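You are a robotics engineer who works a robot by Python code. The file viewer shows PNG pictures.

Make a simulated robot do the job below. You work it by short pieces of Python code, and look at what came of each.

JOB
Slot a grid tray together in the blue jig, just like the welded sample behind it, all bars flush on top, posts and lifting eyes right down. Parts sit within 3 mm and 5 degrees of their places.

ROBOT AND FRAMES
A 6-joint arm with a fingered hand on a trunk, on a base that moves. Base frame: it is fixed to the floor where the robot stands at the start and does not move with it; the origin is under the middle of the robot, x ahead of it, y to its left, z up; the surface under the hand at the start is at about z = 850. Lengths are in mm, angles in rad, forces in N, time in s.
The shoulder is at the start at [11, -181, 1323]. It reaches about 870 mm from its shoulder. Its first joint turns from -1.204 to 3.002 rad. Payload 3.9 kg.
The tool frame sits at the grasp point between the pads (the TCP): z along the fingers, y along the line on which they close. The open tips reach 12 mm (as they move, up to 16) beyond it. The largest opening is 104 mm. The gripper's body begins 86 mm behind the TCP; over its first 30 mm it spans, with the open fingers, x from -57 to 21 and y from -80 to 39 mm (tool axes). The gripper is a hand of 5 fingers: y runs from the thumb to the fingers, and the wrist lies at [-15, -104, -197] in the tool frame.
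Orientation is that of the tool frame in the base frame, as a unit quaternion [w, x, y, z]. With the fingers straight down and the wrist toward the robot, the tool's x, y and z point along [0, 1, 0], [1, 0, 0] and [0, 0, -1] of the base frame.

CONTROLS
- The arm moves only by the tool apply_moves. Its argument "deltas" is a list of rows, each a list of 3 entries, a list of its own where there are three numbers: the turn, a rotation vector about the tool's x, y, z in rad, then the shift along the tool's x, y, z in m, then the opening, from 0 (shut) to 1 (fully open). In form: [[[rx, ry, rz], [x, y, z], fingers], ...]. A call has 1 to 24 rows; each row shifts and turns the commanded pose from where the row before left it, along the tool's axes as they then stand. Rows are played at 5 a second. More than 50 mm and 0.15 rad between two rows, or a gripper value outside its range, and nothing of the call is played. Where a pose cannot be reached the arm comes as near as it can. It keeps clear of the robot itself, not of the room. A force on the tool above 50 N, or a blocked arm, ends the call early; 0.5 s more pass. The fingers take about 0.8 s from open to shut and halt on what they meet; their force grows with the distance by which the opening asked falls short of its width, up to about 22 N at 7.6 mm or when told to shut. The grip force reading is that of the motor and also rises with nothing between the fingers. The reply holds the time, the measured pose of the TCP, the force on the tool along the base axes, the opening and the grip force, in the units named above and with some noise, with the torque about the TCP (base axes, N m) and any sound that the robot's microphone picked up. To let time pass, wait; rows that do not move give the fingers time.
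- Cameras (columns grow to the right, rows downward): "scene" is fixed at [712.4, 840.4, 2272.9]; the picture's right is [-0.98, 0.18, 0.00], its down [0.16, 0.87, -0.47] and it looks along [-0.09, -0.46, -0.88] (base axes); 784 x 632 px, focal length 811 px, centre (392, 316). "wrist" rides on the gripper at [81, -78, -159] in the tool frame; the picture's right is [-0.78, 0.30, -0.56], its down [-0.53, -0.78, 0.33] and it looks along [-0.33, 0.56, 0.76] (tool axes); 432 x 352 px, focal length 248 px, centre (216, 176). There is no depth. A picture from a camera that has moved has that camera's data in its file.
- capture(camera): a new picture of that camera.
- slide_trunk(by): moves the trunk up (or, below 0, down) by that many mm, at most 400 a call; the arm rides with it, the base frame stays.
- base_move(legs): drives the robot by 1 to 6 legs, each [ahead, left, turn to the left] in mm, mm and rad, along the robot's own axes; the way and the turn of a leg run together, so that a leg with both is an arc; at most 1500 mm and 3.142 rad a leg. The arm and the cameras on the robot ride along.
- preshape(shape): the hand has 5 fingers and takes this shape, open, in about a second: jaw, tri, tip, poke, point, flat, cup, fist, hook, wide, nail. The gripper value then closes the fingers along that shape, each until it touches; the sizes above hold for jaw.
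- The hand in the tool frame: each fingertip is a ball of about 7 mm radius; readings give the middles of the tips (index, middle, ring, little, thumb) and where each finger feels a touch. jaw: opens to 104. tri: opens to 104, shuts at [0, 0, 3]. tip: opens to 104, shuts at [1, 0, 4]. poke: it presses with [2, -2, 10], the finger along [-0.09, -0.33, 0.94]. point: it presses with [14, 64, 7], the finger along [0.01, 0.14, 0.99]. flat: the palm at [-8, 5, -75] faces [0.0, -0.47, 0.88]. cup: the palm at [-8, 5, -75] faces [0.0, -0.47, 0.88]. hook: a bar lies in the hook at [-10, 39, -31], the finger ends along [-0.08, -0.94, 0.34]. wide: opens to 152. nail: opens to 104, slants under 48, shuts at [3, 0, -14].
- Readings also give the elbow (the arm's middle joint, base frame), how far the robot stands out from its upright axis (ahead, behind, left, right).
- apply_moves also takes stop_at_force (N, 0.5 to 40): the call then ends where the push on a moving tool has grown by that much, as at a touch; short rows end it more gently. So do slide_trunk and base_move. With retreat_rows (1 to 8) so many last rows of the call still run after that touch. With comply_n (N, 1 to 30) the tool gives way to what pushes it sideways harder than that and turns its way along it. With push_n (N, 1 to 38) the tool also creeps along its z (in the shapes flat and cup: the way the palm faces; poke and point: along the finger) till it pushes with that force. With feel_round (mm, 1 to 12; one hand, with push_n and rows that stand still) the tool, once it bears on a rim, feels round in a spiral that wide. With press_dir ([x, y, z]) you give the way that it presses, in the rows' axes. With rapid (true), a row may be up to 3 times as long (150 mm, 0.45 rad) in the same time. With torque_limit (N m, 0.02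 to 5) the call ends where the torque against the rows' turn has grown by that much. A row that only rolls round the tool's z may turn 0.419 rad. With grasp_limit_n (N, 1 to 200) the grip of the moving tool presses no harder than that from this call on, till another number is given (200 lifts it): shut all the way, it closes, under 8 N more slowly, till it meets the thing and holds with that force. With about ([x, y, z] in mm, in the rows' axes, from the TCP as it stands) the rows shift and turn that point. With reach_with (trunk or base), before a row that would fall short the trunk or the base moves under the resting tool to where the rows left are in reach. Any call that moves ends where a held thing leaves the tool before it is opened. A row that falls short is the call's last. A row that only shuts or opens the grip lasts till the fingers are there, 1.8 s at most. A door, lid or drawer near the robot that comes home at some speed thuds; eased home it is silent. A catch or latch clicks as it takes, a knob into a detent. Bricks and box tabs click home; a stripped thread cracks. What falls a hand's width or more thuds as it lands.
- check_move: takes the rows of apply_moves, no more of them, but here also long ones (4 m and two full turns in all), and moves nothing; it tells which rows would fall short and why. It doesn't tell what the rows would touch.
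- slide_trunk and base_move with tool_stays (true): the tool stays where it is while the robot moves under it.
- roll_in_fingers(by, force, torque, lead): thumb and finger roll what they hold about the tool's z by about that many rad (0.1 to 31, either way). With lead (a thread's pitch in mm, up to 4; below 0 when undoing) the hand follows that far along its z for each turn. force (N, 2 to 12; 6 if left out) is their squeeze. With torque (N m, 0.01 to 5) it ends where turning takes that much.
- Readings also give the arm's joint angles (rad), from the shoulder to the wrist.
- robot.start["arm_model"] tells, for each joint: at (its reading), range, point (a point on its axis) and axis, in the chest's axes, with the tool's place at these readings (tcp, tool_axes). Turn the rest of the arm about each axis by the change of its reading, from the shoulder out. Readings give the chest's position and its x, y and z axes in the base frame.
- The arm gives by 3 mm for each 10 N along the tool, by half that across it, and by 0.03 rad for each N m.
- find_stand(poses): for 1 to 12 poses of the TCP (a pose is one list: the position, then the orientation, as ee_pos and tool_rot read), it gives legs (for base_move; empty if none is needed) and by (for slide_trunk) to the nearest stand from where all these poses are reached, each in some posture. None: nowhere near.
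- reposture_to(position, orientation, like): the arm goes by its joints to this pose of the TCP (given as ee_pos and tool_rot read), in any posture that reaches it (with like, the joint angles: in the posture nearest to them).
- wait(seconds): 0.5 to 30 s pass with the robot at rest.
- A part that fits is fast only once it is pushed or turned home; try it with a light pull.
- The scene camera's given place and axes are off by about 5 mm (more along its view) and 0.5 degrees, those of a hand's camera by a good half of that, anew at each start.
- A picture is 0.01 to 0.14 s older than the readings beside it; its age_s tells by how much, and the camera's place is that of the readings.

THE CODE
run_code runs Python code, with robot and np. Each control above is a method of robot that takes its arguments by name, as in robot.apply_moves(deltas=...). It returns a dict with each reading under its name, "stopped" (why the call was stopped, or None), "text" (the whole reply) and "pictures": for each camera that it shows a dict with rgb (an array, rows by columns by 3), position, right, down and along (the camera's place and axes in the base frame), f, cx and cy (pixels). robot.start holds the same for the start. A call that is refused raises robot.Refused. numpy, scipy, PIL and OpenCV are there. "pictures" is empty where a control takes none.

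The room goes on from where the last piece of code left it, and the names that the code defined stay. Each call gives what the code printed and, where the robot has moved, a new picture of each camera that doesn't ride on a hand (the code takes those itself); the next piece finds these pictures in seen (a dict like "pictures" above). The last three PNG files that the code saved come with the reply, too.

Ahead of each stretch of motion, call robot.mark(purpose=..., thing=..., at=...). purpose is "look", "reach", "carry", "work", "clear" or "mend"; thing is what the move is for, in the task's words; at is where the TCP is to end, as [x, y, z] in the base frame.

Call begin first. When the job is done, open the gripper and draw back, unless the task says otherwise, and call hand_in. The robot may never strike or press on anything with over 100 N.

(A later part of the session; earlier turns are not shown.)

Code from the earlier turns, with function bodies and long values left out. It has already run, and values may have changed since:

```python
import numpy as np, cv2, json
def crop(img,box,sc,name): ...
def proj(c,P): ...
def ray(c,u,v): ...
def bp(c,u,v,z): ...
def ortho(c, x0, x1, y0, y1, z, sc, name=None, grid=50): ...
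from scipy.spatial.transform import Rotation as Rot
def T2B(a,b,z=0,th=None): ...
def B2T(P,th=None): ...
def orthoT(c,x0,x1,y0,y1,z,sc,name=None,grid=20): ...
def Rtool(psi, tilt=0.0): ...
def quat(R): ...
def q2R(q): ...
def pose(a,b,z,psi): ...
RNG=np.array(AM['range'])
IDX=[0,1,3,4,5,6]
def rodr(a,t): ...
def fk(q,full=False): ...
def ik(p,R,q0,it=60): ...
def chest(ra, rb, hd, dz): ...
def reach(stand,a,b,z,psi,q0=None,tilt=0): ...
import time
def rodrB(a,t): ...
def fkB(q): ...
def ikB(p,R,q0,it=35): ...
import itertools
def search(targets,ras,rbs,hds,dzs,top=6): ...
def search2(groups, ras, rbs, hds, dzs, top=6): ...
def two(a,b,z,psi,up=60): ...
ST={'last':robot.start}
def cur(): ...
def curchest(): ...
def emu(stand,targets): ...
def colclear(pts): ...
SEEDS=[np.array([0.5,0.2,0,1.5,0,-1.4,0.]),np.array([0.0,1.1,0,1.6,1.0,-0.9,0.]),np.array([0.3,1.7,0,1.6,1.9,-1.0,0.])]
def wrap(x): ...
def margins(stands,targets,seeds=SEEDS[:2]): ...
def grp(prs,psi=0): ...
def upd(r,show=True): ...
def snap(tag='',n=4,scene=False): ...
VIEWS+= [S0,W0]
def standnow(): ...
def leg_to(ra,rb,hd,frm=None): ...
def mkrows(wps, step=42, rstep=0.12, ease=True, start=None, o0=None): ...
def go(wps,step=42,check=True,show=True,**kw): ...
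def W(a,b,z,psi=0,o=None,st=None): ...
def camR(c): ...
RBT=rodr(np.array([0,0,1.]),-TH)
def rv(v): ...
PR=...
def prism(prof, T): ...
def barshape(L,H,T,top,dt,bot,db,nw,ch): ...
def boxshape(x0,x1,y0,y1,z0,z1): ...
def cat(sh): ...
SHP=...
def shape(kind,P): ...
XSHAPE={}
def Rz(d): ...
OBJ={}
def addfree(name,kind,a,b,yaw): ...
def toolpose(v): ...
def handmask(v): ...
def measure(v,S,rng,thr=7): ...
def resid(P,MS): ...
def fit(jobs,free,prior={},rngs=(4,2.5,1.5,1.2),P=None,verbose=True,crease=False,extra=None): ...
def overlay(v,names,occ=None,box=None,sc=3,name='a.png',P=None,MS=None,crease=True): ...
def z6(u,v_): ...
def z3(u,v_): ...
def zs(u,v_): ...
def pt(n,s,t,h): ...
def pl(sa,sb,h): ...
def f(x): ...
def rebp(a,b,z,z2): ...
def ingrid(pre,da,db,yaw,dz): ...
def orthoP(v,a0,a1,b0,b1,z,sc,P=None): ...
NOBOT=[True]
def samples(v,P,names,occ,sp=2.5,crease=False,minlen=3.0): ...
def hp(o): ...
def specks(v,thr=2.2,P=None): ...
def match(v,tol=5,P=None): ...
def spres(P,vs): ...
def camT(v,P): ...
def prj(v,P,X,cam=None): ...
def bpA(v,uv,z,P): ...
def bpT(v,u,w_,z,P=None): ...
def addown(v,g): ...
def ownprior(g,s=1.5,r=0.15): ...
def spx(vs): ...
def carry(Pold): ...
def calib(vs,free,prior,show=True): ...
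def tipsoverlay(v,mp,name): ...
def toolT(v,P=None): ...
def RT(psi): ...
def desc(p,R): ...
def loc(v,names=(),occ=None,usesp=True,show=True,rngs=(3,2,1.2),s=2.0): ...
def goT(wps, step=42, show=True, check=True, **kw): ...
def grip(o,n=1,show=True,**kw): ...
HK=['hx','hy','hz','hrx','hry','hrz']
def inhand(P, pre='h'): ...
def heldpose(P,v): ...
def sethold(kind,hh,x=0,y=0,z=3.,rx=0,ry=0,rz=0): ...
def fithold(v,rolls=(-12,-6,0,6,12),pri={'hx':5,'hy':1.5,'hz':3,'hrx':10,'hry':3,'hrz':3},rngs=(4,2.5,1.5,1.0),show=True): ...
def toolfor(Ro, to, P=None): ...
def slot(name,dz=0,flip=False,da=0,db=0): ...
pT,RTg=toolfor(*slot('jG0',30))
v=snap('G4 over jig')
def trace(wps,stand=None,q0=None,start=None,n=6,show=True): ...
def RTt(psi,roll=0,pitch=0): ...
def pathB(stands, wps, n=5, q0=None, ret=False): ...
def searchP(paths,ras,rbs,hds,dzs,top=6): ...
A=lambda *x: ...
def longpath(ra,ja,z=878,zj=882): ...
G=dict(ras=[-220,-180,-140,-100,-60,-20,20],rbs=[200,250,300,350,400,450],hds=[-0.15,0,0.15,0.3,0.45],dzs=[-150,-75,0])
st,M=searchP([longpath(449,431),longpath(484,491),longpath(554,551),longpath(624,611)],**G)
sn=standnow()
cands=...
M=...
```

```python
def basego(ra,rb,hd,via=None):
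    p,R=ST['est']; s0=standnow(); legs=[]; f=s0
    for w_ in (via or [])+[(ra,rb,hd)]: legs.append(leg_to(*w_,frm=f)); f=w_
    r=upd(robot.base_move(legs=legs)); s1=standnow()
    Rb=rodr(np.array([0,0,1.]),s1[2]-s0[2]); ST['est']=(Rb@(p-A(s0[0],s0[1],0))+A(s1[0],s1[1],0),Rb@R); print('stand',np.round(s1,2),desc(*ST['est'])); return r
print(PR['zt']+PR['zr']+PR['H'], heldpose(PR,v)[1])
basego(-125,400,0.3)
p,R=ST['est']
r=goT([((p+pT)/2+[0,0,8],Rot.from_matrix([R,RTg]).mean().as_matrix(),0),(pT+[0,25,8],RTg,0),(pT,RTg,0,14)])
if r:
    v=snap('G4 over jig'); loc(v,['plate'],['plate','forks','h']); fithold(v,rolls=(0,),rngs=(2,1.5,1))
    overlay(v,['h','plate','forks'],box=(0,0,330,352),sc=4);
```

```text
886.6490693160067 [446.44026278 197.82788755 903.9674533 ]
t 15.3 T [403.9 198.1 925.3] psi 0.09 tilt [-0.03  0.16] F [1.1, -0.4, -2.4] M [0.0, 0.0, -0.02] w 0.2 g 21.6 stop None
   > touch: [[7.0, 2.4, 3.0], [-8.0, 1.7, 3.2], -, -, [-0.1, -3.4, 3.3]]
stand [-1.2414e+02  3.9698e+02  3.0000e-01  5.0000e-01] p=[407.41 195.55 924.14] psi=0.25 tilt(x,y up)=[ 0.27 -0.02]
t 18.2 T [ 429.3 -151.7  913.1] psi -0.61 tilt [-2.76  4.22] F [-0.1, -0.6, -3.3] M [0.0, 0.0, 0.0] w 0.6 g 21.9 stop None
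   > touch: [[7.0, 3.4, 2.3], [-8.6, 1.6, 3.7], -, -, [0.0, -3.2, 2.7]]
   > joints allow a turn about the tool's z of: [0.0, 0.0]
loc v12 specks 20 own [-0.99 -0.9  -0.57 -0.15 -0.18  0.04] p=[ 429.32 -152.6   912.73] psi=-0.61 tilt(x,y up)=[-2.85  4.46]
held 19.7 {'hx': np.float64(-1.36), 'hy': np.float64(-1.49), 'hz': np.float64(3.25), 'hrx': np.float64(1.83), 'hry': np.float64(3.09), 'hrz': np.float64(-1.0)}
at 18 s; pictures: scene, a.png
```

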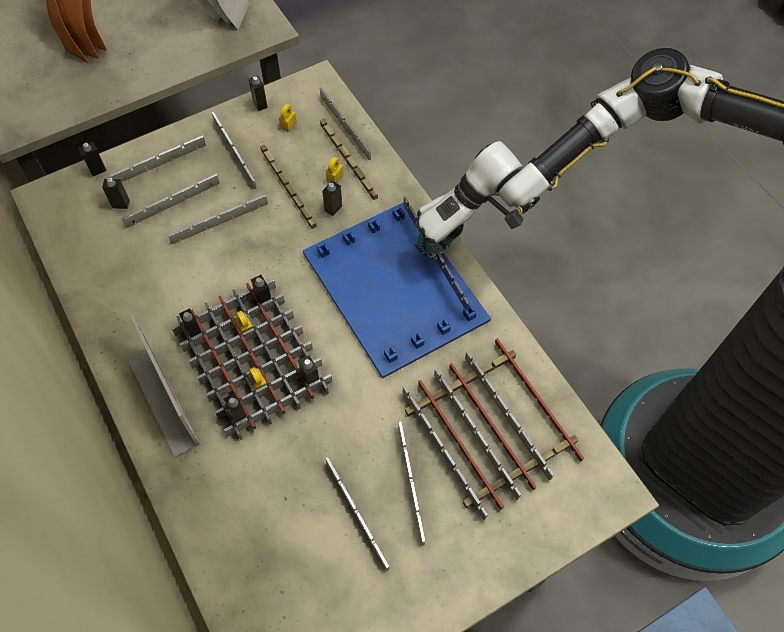

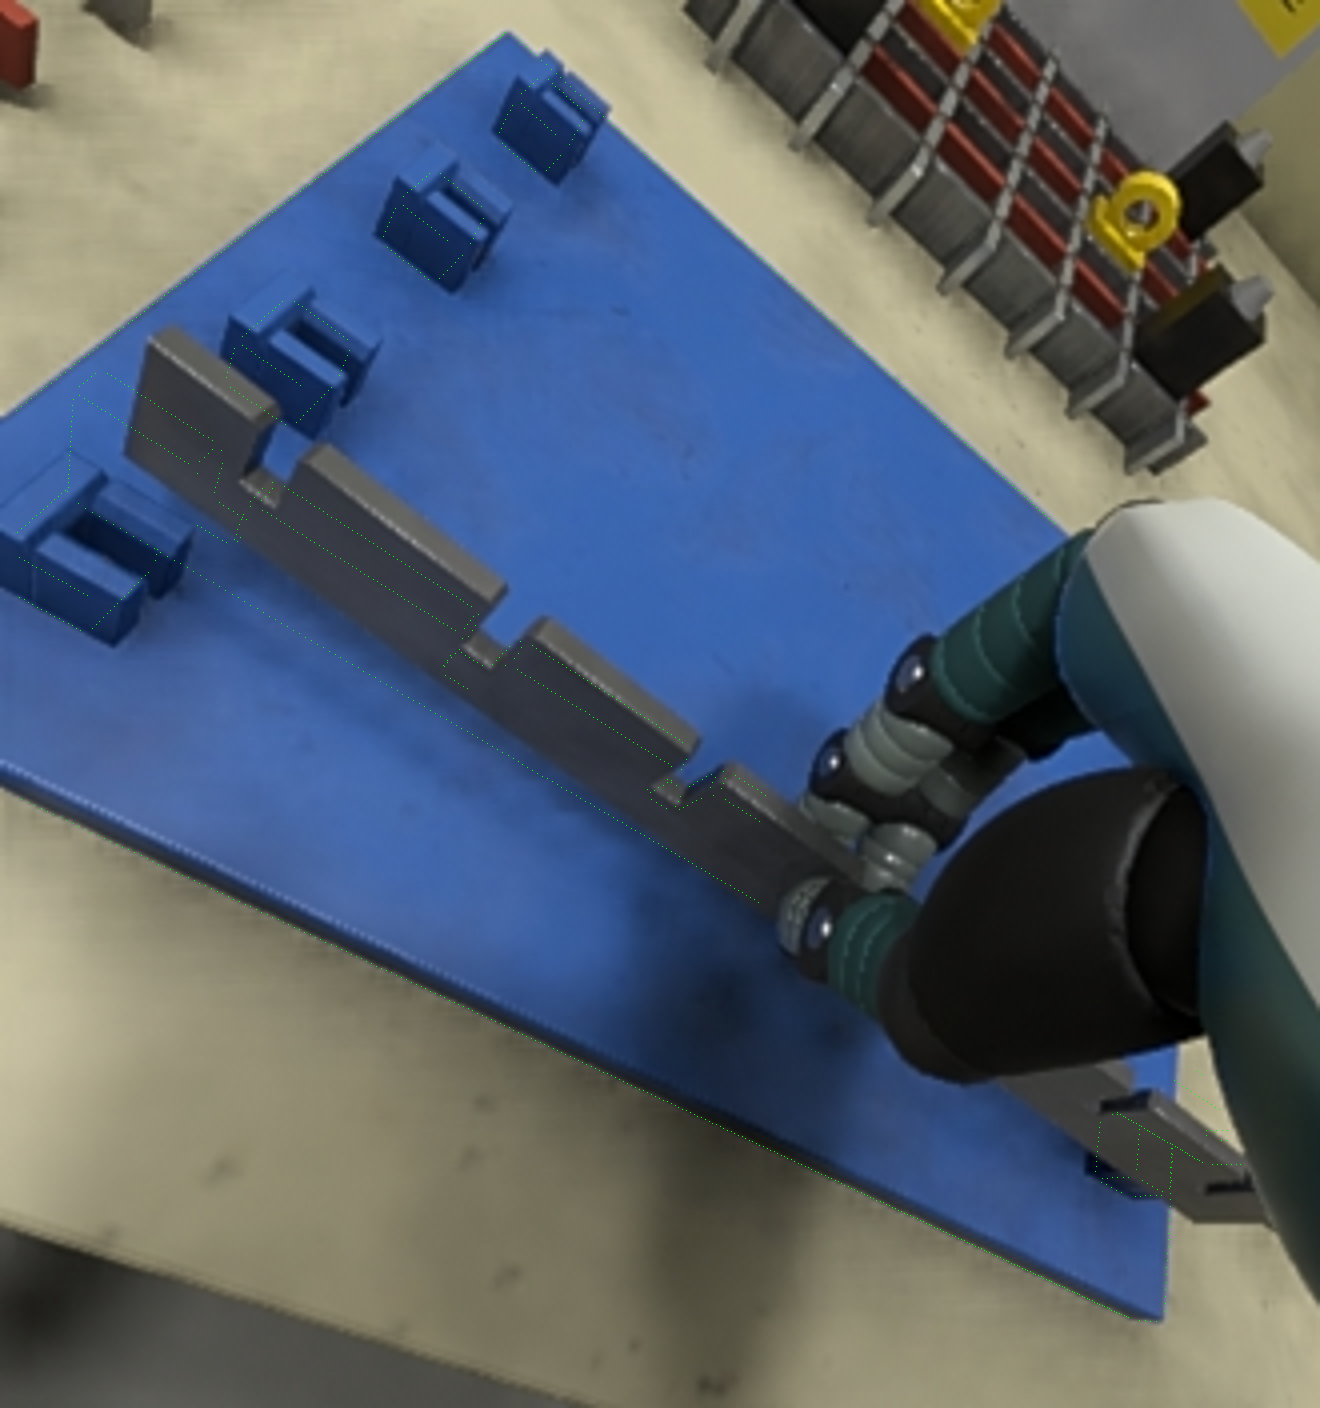

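```python
print(r['joint angles'],r['fingertips'],r['elbow'])
def score_hold(v,P,rng=1.0):
    M=measure(v,samples(v,P,['h'],['h'],crease=True),rng)
    if not M: return 0
    e=resid(P,[(v,M)]); w_=np.concatenate([s['w'] for s in M]); return float(np.sum(w_*np.exp(-0.5*(e/w_/0.35)**2)))
def chamfer_search(v,keys,grids,top=5):
    # coarse: mean edge strength along the projected model, with a blurred gradient picture
    im=v['rgb'].astype(np.float32); out=[]
    gx=cv2.Sobel(cv2.GaussianBlur(im,(0,0),0.7),cv2.CV_32F,1,0)/8; gy=cv2.Sobel(cv2.GaussianBlur(im,(0,0),0.7),cv2.CV_32F,0,1)/8
    G_=[cv2.dilate(np.minimum(np.linalg.norm(gx*np.cos(t)+gy*np.sin(t),axis=2),20),np.ones((3,3),np.uint8)) for t in np.arange(8)*np.pi/8]
    G_=np.array([cv2.GaussianBlur(g,(0,0),1.0) for g in G_])
    S=samples(v,PR,['h'],['h'],crease=False)[0]; E=shape(OBJ['h'][0],PR)[0][S['ei']]; X=E[:,0]+(E[:,1]-E[:,0])*S['fr'][:,None]
    bi=(np.round(np.arctan2(S['nr'][:,1],S['nr'][:,0])/(np.pi/8)).astype(int))%8; cam=camT(v,PR); p,Rt=toolT(v); h,w_=im.shape[:2]
    for vals in itertools.product(*grids):
        P=dict(PR)
        for k,d in zip(keys,vals): P[k]+=d
        R,t=inhand(P); u=prj(v,P,X@(Rt@R).T+p+Rt@t,cam); x=np.clip(u[:,0].astype(int),0,w_-1); y=np.clip(u[:,1].astype(int),0,h-1)
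        out.append((G_[bi,y,x].mean(),vals))
    out.sort(key=lambda o:-o[0]); return out[:top]
HPRI={'hx':5,'hy':1.5,'hz':3,'hrx':10,'hry':5,'hrz':5}
def fithold(v,wide=True,sv=None,show=True,rngs=(2.5,1.5,1.0),pri=None):
    pri=pri or HPRI; c=[(0,(0,0,0,0))]; keys=['hrz','hry','hrx','hx']
    if wide: c+=chamfer_search(v,keys,[np.arange(-8,8.1,1),np.arange(-6,6.1,1.5),(-8,-4,0,4,8),(-2,0,2)],top=4)
    best=None
    for _,vals in c:
        P=dict(PR)
        for k,d in zip(keys,vals): P[k]+=d
        try: fit([(v,['h'])],HK,pri,rngs=rngs,P=P,crease=True,verbose=False)
        except Exception as e: continue
        sc=score_hold(v,P)
        if best is None or sc>best[0]: best=(sc,P)
    for k in HK: PR[k]=float(best[1][k])
    if show: print('held',round(best[0],1),{k:round(PR[k],2) for k in HK})
    if sv is not None:
        sv['twin']=v; P=dict(PR); fit([(v,['h']),(sv,['h'])],HK,pri,rngs=(1.5,1.0),P=P,crease=True,verbose=False); print('  with scene',{k:round(float(P[k]),2) for k in HK}); return P
sv=snap('scene over jig',scene=True)
Pj=fithold(v,sv=sv)
overlay(v,['h'],box=(0,70,330,310),sc=5); overlay(sv,['h','plate','forks'],box=(370,180,510,340),sc=8,name='b.png'); crop(v['rgb'],(0,0,160,170),8,'c.png')
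```

```text
[-0.412, 1.312, 0.0, 1.344, 1.19, -0.4, 0.23] [[7.0, 7.1, 4.0], [-8.9, 5.8, 3.9], [-24.7, -4.7, -65.6], [-37.3, -4.4, -71.4], [-0.1, -7.6, 1.8]] [54.4, -60.7, 1234.8]
held 182.4 {'hx': -1.96, 'hy': -2.5, 'hz': 4.1, 'hrx': 5.57, 'hry': 3.57, 'hrz': 4.09}
  with scene {'hx': -1.97, 'hy': -2.61, 'hz': 3.89, 'hrx': 5.57, 'hry': 3.55, 'hrz': 4.1}
at 18 s; pictures: a.png, b.png, c.png
```

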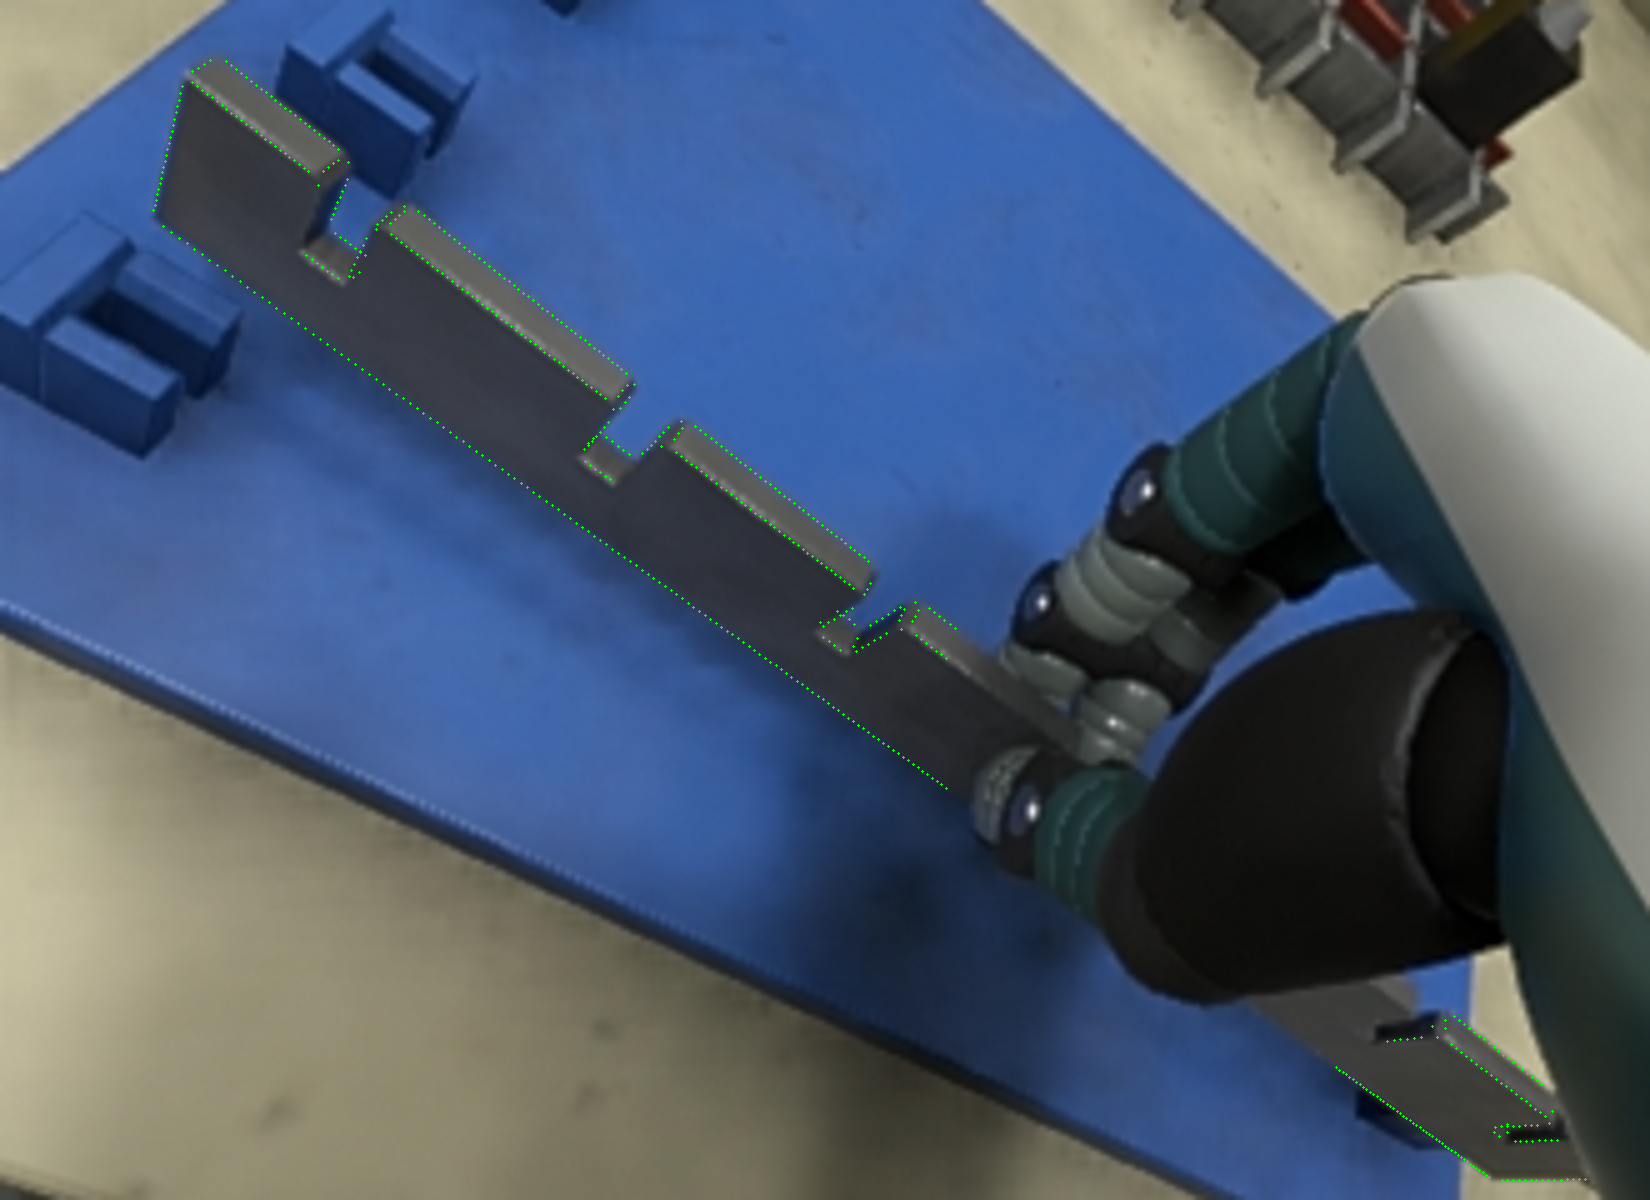

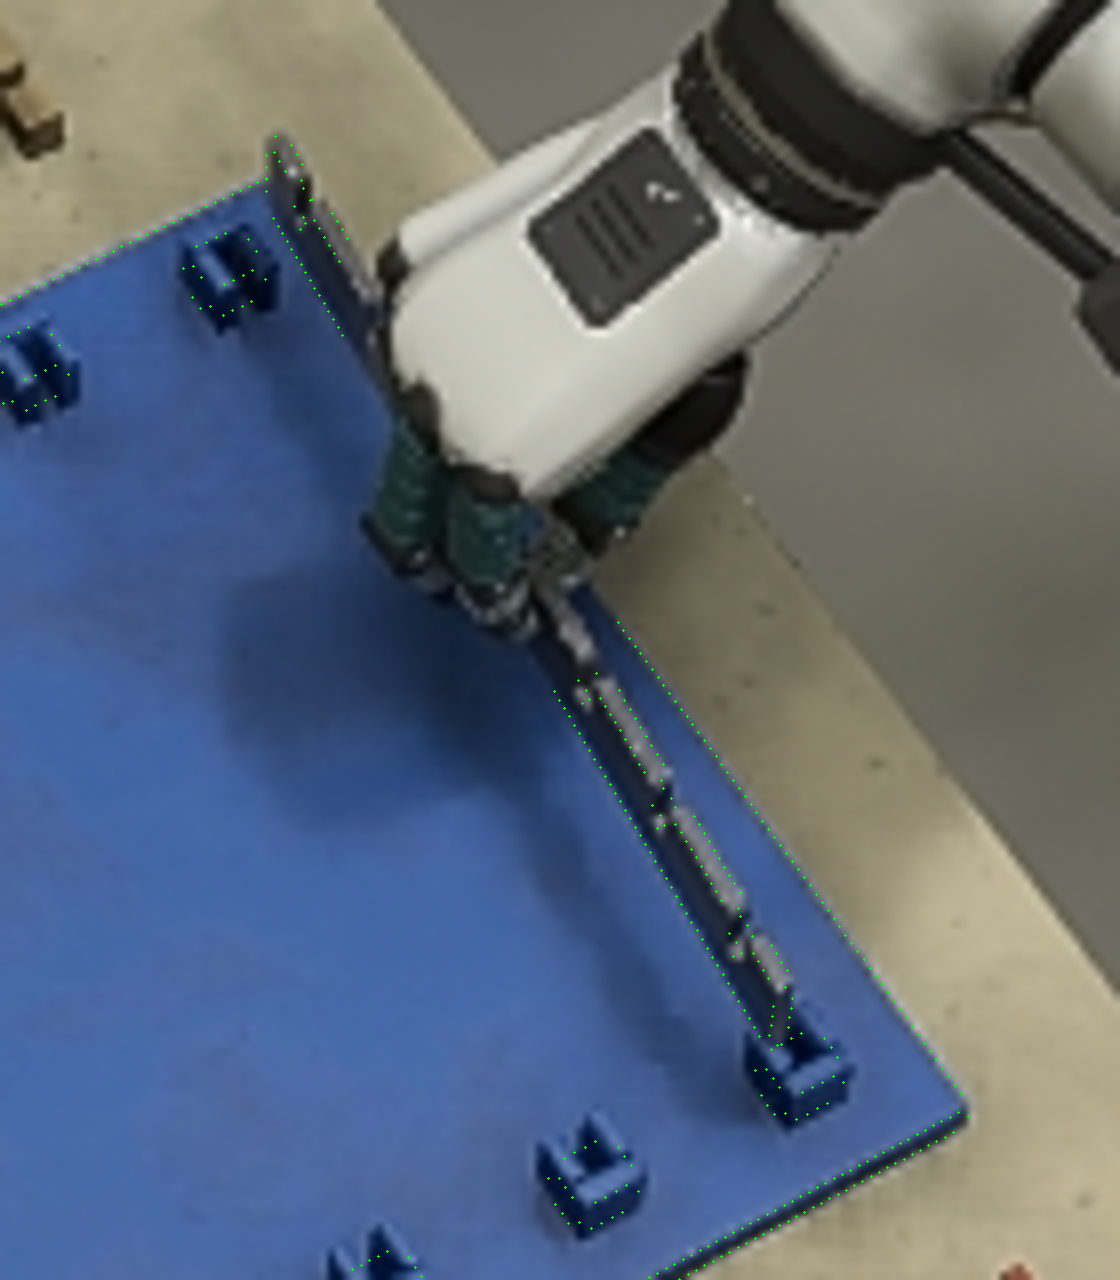

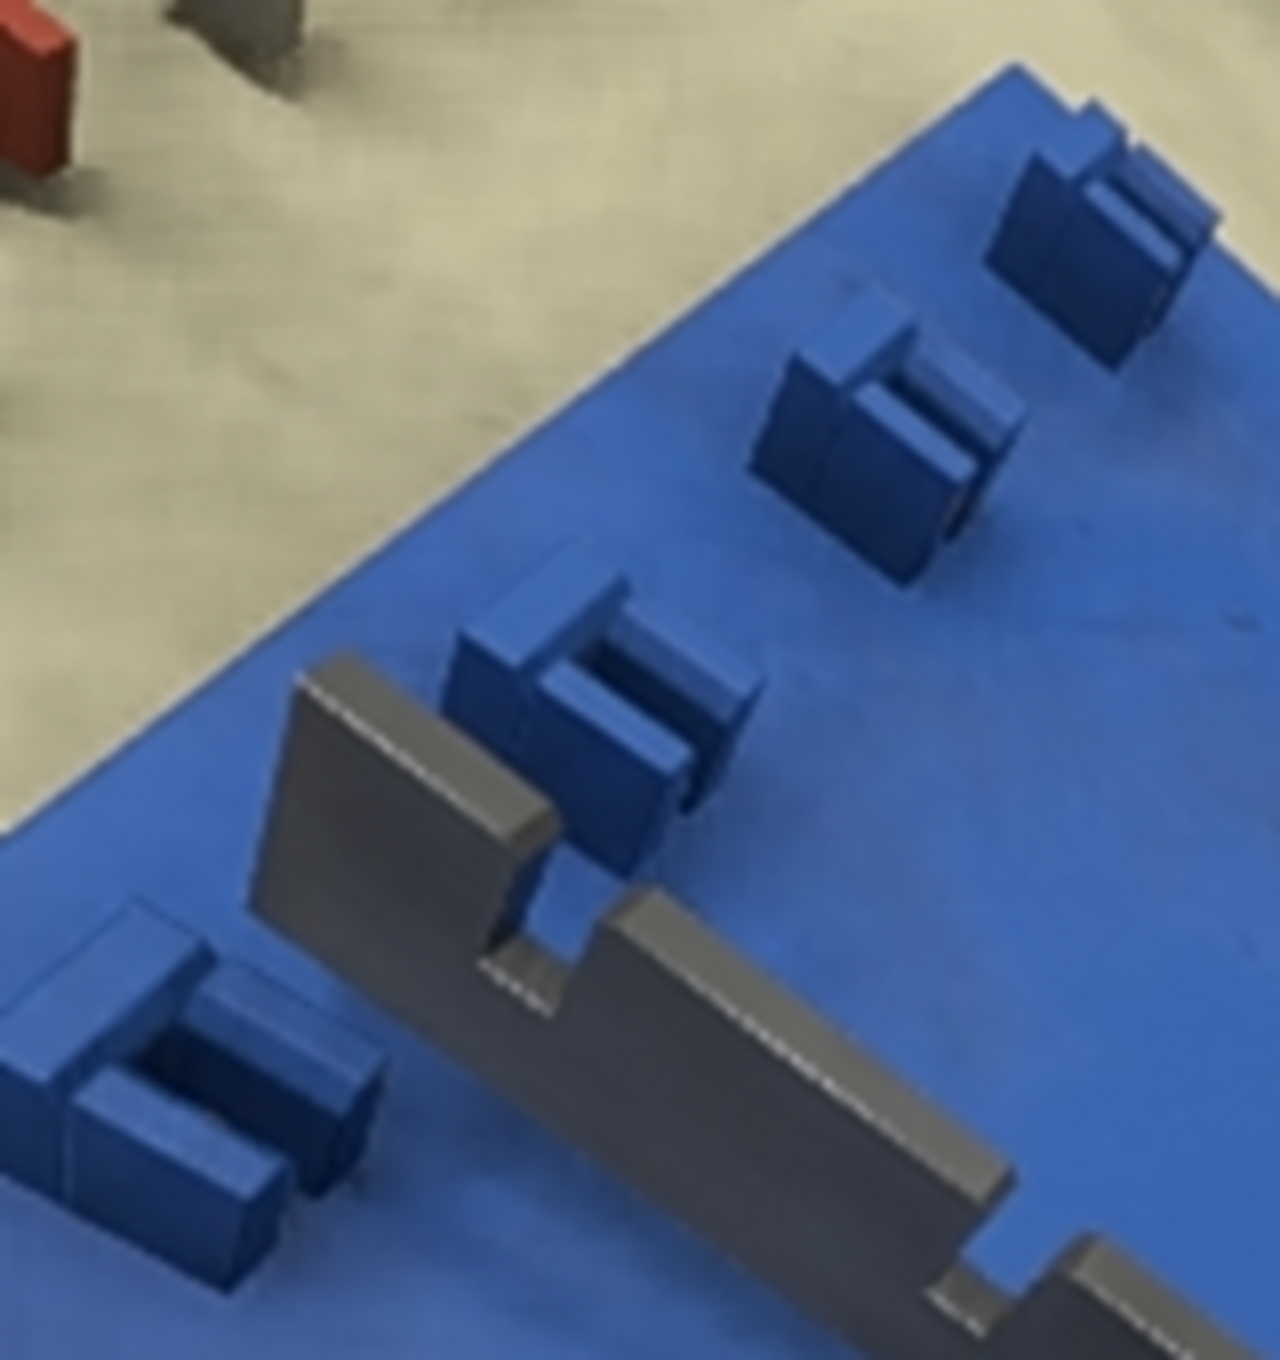

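```python
PR.update(fg=6.,fct=6.,fcl=16.,fch=16.,fcc=2.5,fcv=3.,fo=140.5,fbt=8.,fbh=20.,fbc=2.5,fbv=3.5)
SHP['forks2']=('fg','fct','fcl','fch','fcc','fcv','fo','fbt','fbh','fbc','fbv','pr','jt')
def xf(s,R,t):
    E,N,B=s; B2=B@R.T+t; return E@R.T+t,N@R.T,np.stack([B2.min(1),B2.max(1)],1)
def forks2(P):
    g=P['fg']/2; o=g+P['fct']; h=P['fch']
    E,N=prism([(g,0),(o,0),(o,h),(g+P['fcc'],h),(g,h-P['fcv'])],P['fcl']); ck=(E,N,np.array([[[g+.8,-P['fcl']/2,0],[o,P['fcl']/2,h-.5]]]))
    E,N=prism([(0,0),(P['fbt'],0),(P['fbt'],P['fbh']),(P['fbc'],P['fbh']),(0,P['fbh']-P['fbv'])],2*o); bk=(E,N,np.array([[[0.8,-o,0],[P['fbt'],o,P['fbh']-.5]]]))
    one=cat([xf(ck,np.eye(3),A(0,P['fo']-P['fcl']/2,0)),xf(ck,Rz(180),A(0,P['fo']-P['fcl']/2,0)),xf(bk,Rz(90),A(0,P['fo'],0))])
    return cat([xf(one,Rz(y),A(P['pr']*k,0,P['jt'])) for k in(-1.5,-.5,.5,1.5) for y in(0,180)])
XSHAPE['forks2']=forks2; OBJ['forks']=('forks2',OBJ['plate'][1])
NOBOT[0]=False
PR.update(jA=250.,jB=330.,jt=10.)
FP=['fg','fct','fcl','fch','fcc','fcv','fo','fbt','fbh','fbc','fbv']
g=v['own']; fr=[g+k for k in ('a','b','z','ra','rb','y')]
_me=measure
def measure(v,S,rng,thr=4): return _me(v,S,rng,thr)
fit([(v,['forks'],['forks','h'])],['fct','fcl','fch','fbt','fbh'],{k:3 for k in FP},rngs=(4,3,2),crease=True)
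fit([(v,['forks','plate'],['forks','plate','h'])],FP+['jt','jA','jB']+fr,{k:1.5 for k in FP}|ownprior(g,2,.2)|{'jA':(250,.5),'jB':(330,.5)},rngs=(2,1.5,1),crease=True,extra=spx([v]))
overlay(v,['plate','forks'],['plate','forks','h'],box=(0,0,160,170),sc=8); overlay(VIEWS[1],['plate','forks'],box=(70,205,135,345),sc=9,name='b.png');
```

```text
n 233 mad 0.308 fct=4.67±0.12 fcl=13.31±0.14 fch=18.14±0.19 fbt=7.90±0.18 fbh=20.05±0.33
n 512 mad 0.109 fg=6.31±0.89 fct=4.83±0.49 fcl=13.53±0.43 fch=18.50±0.26 fcc=3.33±0.50 fcv=4.27±0.63 fo=140.98±0.40 fbt=7.58±0.42 fbh=19.33±0.50 fbc=2.38±0.43 fbv=3.54±1.47 jt=11.28±0.18 jA=248.99±0.22 jB=330.13±0.27 v12a=-0.55±0.17 v12b=-0.82±0.24 v12z=0.34±0.25 v12ra=-0.09±0.04 v12rb=-0.06±0.04 v12y=0.04±0.02
at 18 s; pictures: a.png, b.png
```

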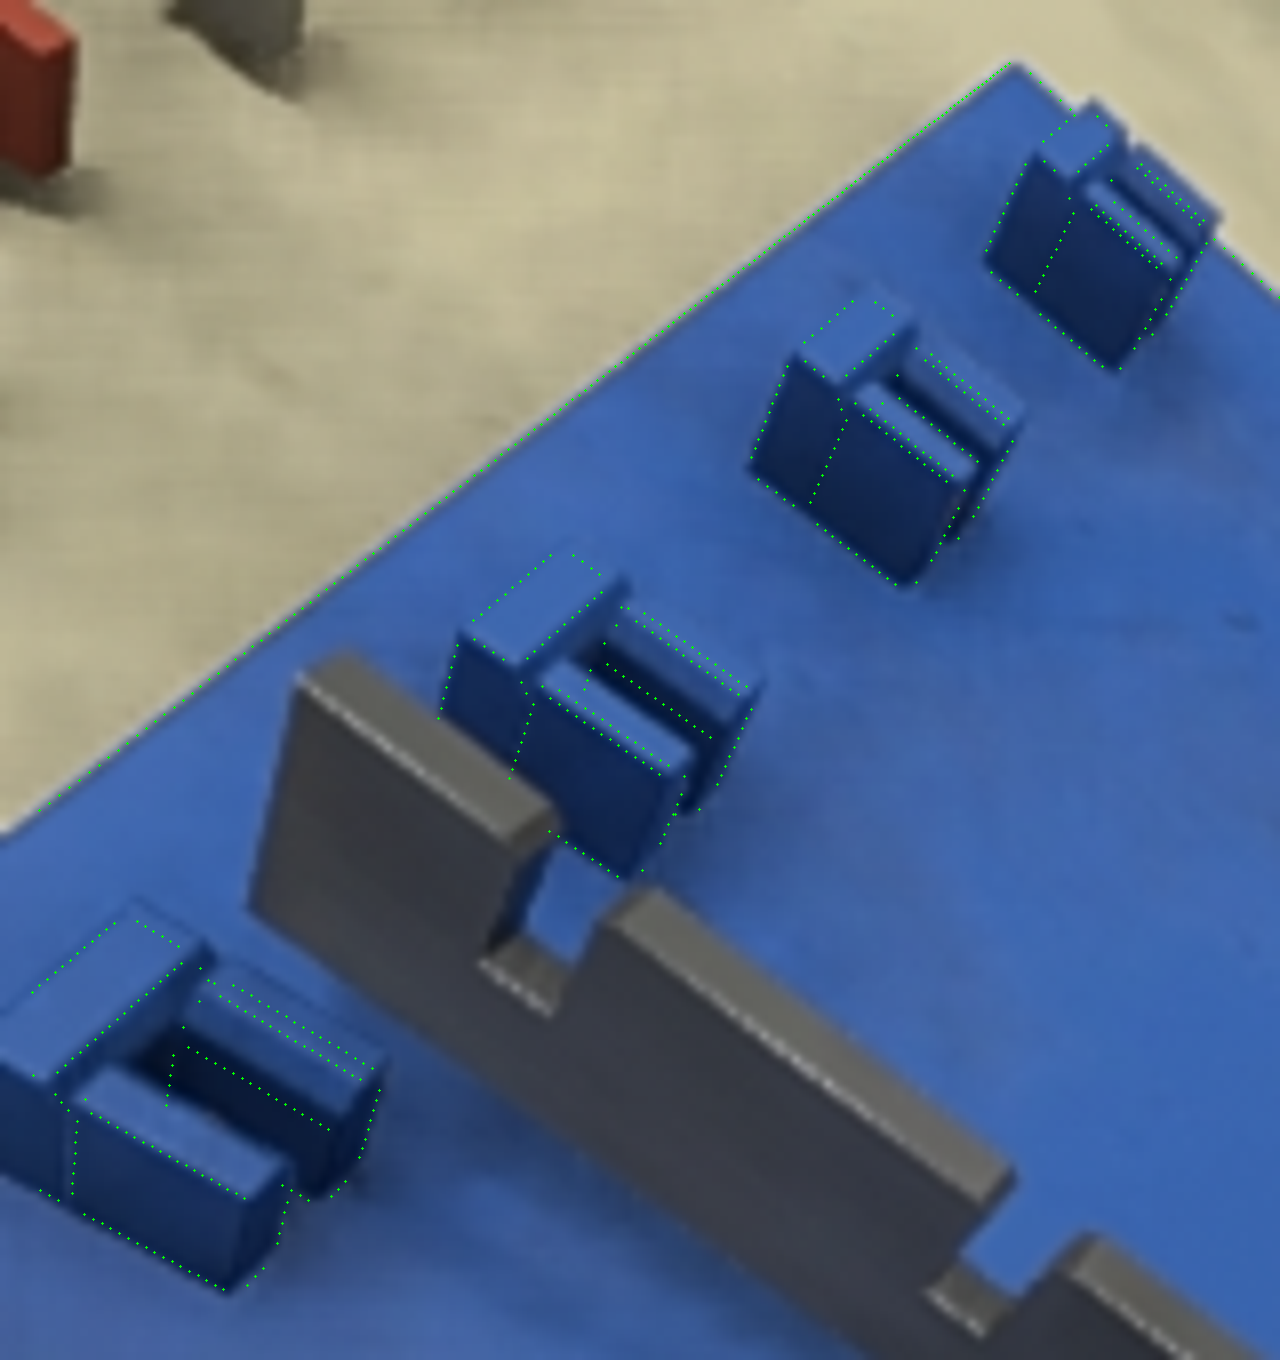

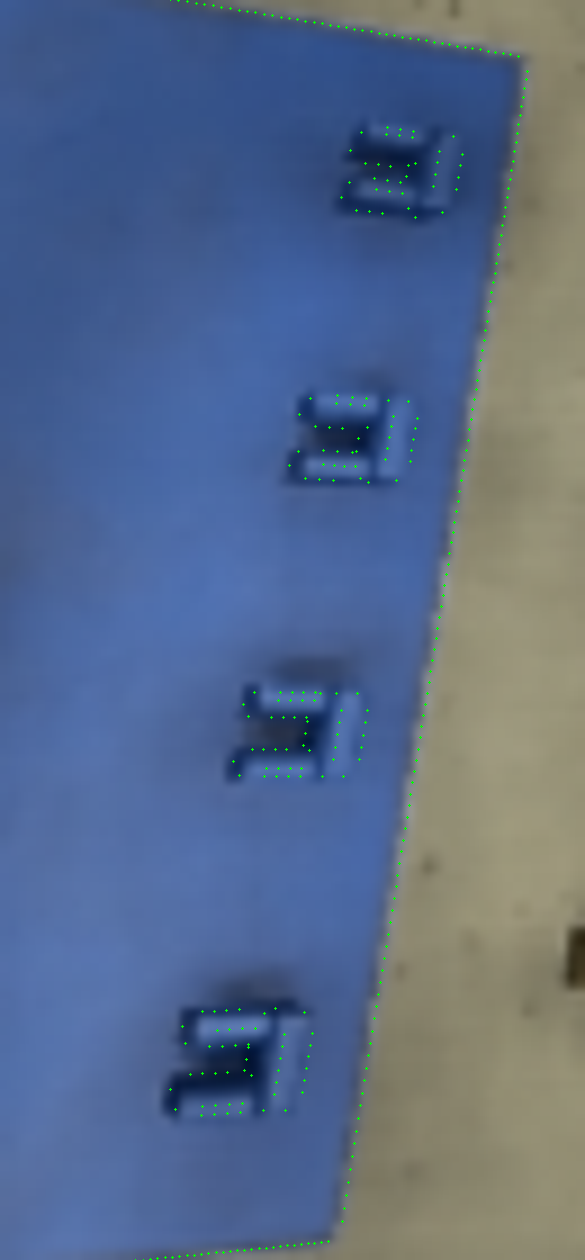

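```python
PR.update(fg=5.8,fct=5.4,fcc=2.0,fcv=4.,fch=18.,fbh=20.,fbt=8.,fo=140.5,fcl=13.5,fbc=2.,fbv=4.,jt=10.5)
fit([(v,['forks','plate'],['forks','plate','h'])],FP+['jt','jA','jB']+fr,{k:.7 for k in FP}|ownprior(g,2,.2)|{'jA':(250,.5),'jB':(330,.5)},rngs=(1.2,1,1),crease=True,extra=spx([v]))
def herr(v,name,flip=False):
    R,t=heldpose(PR,v); R0,t0=slot(name,flip=flip); d=Rot.from_matrix(R@R0.T).as_rotvec(); L=PR['Lc'] if OBJ['h'][0]=='cross' else PR['L']
    e=[(R@A(s*L/2,0,0)+t-(R0@A(s*L/2,0,0)+t0)).round(2) for s in(1,-1)]
    print('bottom centre off',(t-t0).round(2),'rot(a,b,z) deg',np.degrees(d).round(2),'ends',e); return t-t0,d
ST['est']=toolT(v); herr(v,'jG0')
pT,RTg=toolfor(*slot('jG0',24)); print(desc(pT,RTg))
r=goT([(pT,RTg,0,3)])
v=snap('G4 over forks'); JIG=['plate','forks']; loc(v,JIG,JIG+['h']); sv=snap('s',scene=True); fithold(v,sv=sv); herr(v,'jG0')
overlay(v,['h']+JIG,box=(0,50,330,330),sc=5);
```

```text
n 487 mad 0.102 fg=5.83±0.54 fct=5.45±0.31 fcl=13.26±0.33 fch=17.17±0.32 fcc=1.76±0.46 fcv=3.86±0.58 fo=140.82±0.31 fbt=7.64±0.33 fbh=19.82±0.41 fbc=2.37±0.33 fbv=4.01±0.70 jt=11.29±0.19 jA=249.00±0.22 jB=330.12±0.27 v12a=-0.57±0.17 v12b=-0.83±0.24 v12z=0.32±0.25 v12ra=-0.09±0.04 v12rb=-0.07±0.03 v12y=0.04±0.02
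bottom centre off [-2.93  0.14 29.59] rot(a,b,z) deg [ 0.95  1.11 -5.05] ends [array([ 9.4 , -0.37, 31.8 ]), array([-15.26,   0.65,  27.38])]
p=[ 431.78 -151.94  907.76] psi=4.52 tilt(x,y up)=[-3.76  5.42]
t 20.0 T [ 429.8 -149.6  907.6] psi 4.84 tilt [-3.76  5.15] F [-0.1, -0.4, -2.5] M [0.01, 0.0, 0.01] w 0.0 g 22.5 stop None
   > touch: [[6.7, 2.0, 2.2], [-8.8, 2.6, 2.8], -, -, [-1.3, -3.6, 3.2]]
   > joints allow a turn about the tool's z of: [0.0, 0.0]
loc v14 specks 20 own [-0.28  0.4   1.42 -0.02 -0.06  0.  ] p=[ 431.06 -150.61  908.75] psi=4.77 tilt(x,y up)=[-3.67  5.29]
held 175.0 {'hx': -2.28, 'hy': -2.53, 'hz': 4.18, 'hrx': 5.53, 'hry': 3.68, 'hrz': 2.57}
  with scene {'hx': -2.23, 'hy': -2.47, 'hz': 4.29, 'hrx': 5.52, 'hry': 3.62, 'hrz': 2.61}
bottom centre off [-0.75  1.04 24.93] rot(a,b,z) deg [0.11 0.15 1.78] ends [array([-5.1 ,  0.95, 25.2 ]), array([ 3.59,  1.12, 24.66])]
at 20 s; pictures: scene, a.png
```

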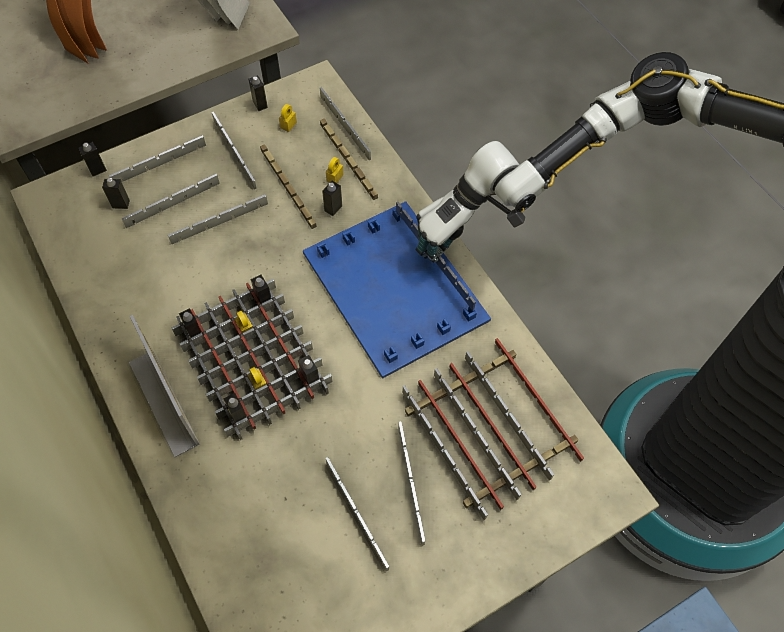

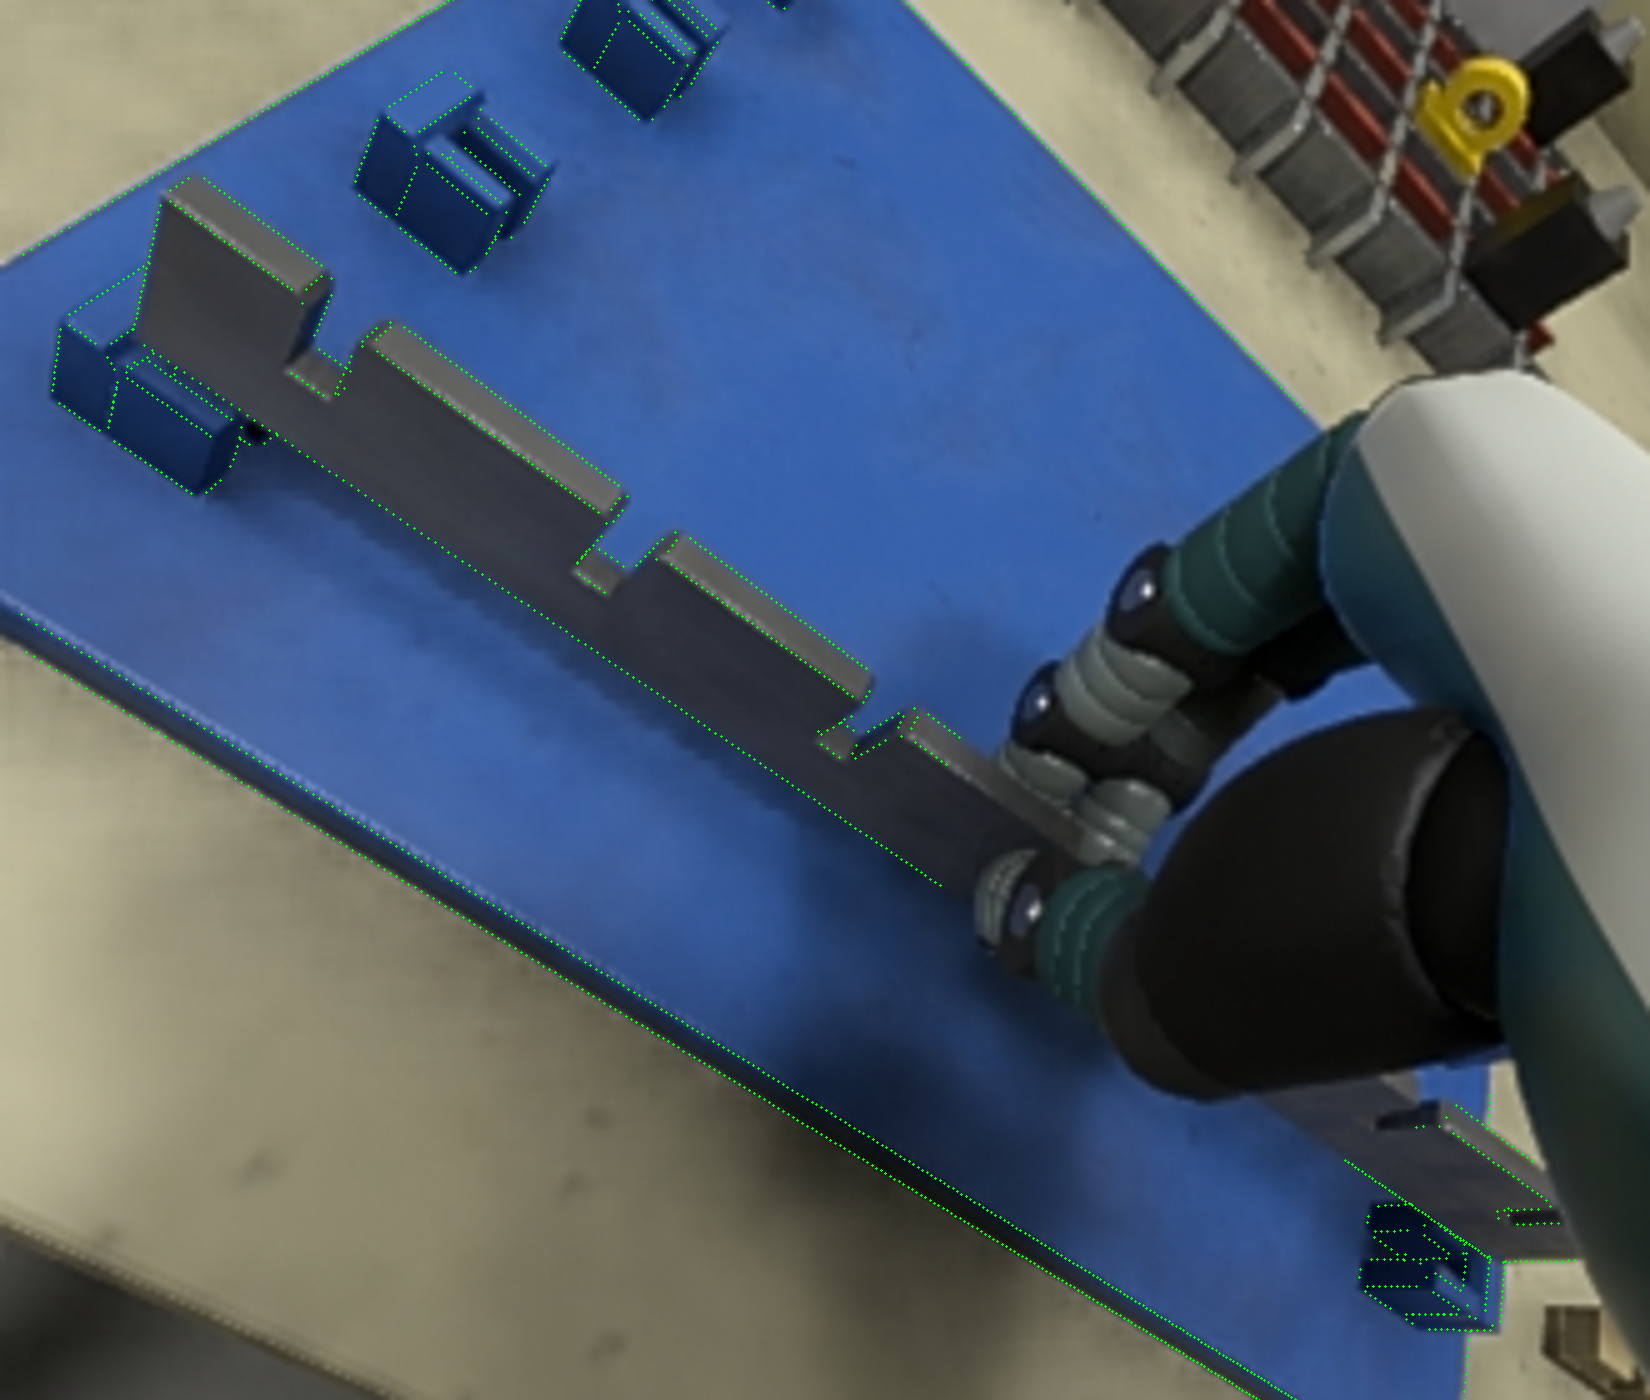

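```python
def lin(pT,RTg,n,o=None):
    p,R=ST['est']; d=Rot.from_matrix(R.T@RTg).as_rotvec(); out=[]
    for i in range(1,n+1):
        s=i/n; s=s*s*(3-2*s) if n>2 else s; out.append((p+(pT-p)*s,R@rv(d*s),o,50))
    return out
def look(tag,name,ref,occ=None,wide=False,flip=False,scene=True):
    v=snap(tag); loc(v,ref,(occ or ref)+['h']); sv=snap('s',scene=True,n=2) if scene else None; fithold(v,wide=wide,sv=sv); herr(v,name,flip); return v
pT,RTg=toolfor(*slot('jG0',19.5))
r=goT(lin(pT,RTg,4))
v=look('G4 mouth','jG0',JIG)
overlay(v,['h']+JIG,box=(0,50,330,330),sc=5);
```

```text
t 21.1 T [ 430.8 -151.6  904.9] psi 3.19 tilt [-3.78  5.27] F [-0.3, 0.2, -2.2] M [0.01, -0.01, -0.02] w 0.0 g 22.0 stop None
   > touch: [[6.7, 2.2, 3.0], [-8.4, 2.4, 2.4], -, -, [-1.4, -3.1, 3.2]]
   > joints allow a turn about the tool's z of: [0.0, 0.0]
loc v16 specks 20 own [-0.82  0.13  0.77 -0.09 -0.07 -0.05] p=[ 430.99 -151.57  904.25] psi=3.09 tilt(x,y up)=[-3.83  5.28]
held 183.2 {'hx': -2.26, 'hy': -2.6, 'hz': 4.1, 'hrx': 5.52, 'hry': 3.62, 'hrz': 2.8}
  with scene {'hx': -2.27, 'hy': -2.54, 'hz': 4.24, 'hrx': 5.53, 'hry': 3.73, 'hrz': 2.75}
bottom centre off [-0.99  0.08 20.52] rot(a,b,z) deg [-0.09  0.13 -0.15] ends [array([-0.62,  0.08, 20.29]), array([-1.35,  0.08, 20.74])]
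at 21 s; pictures: scene, a.png
```

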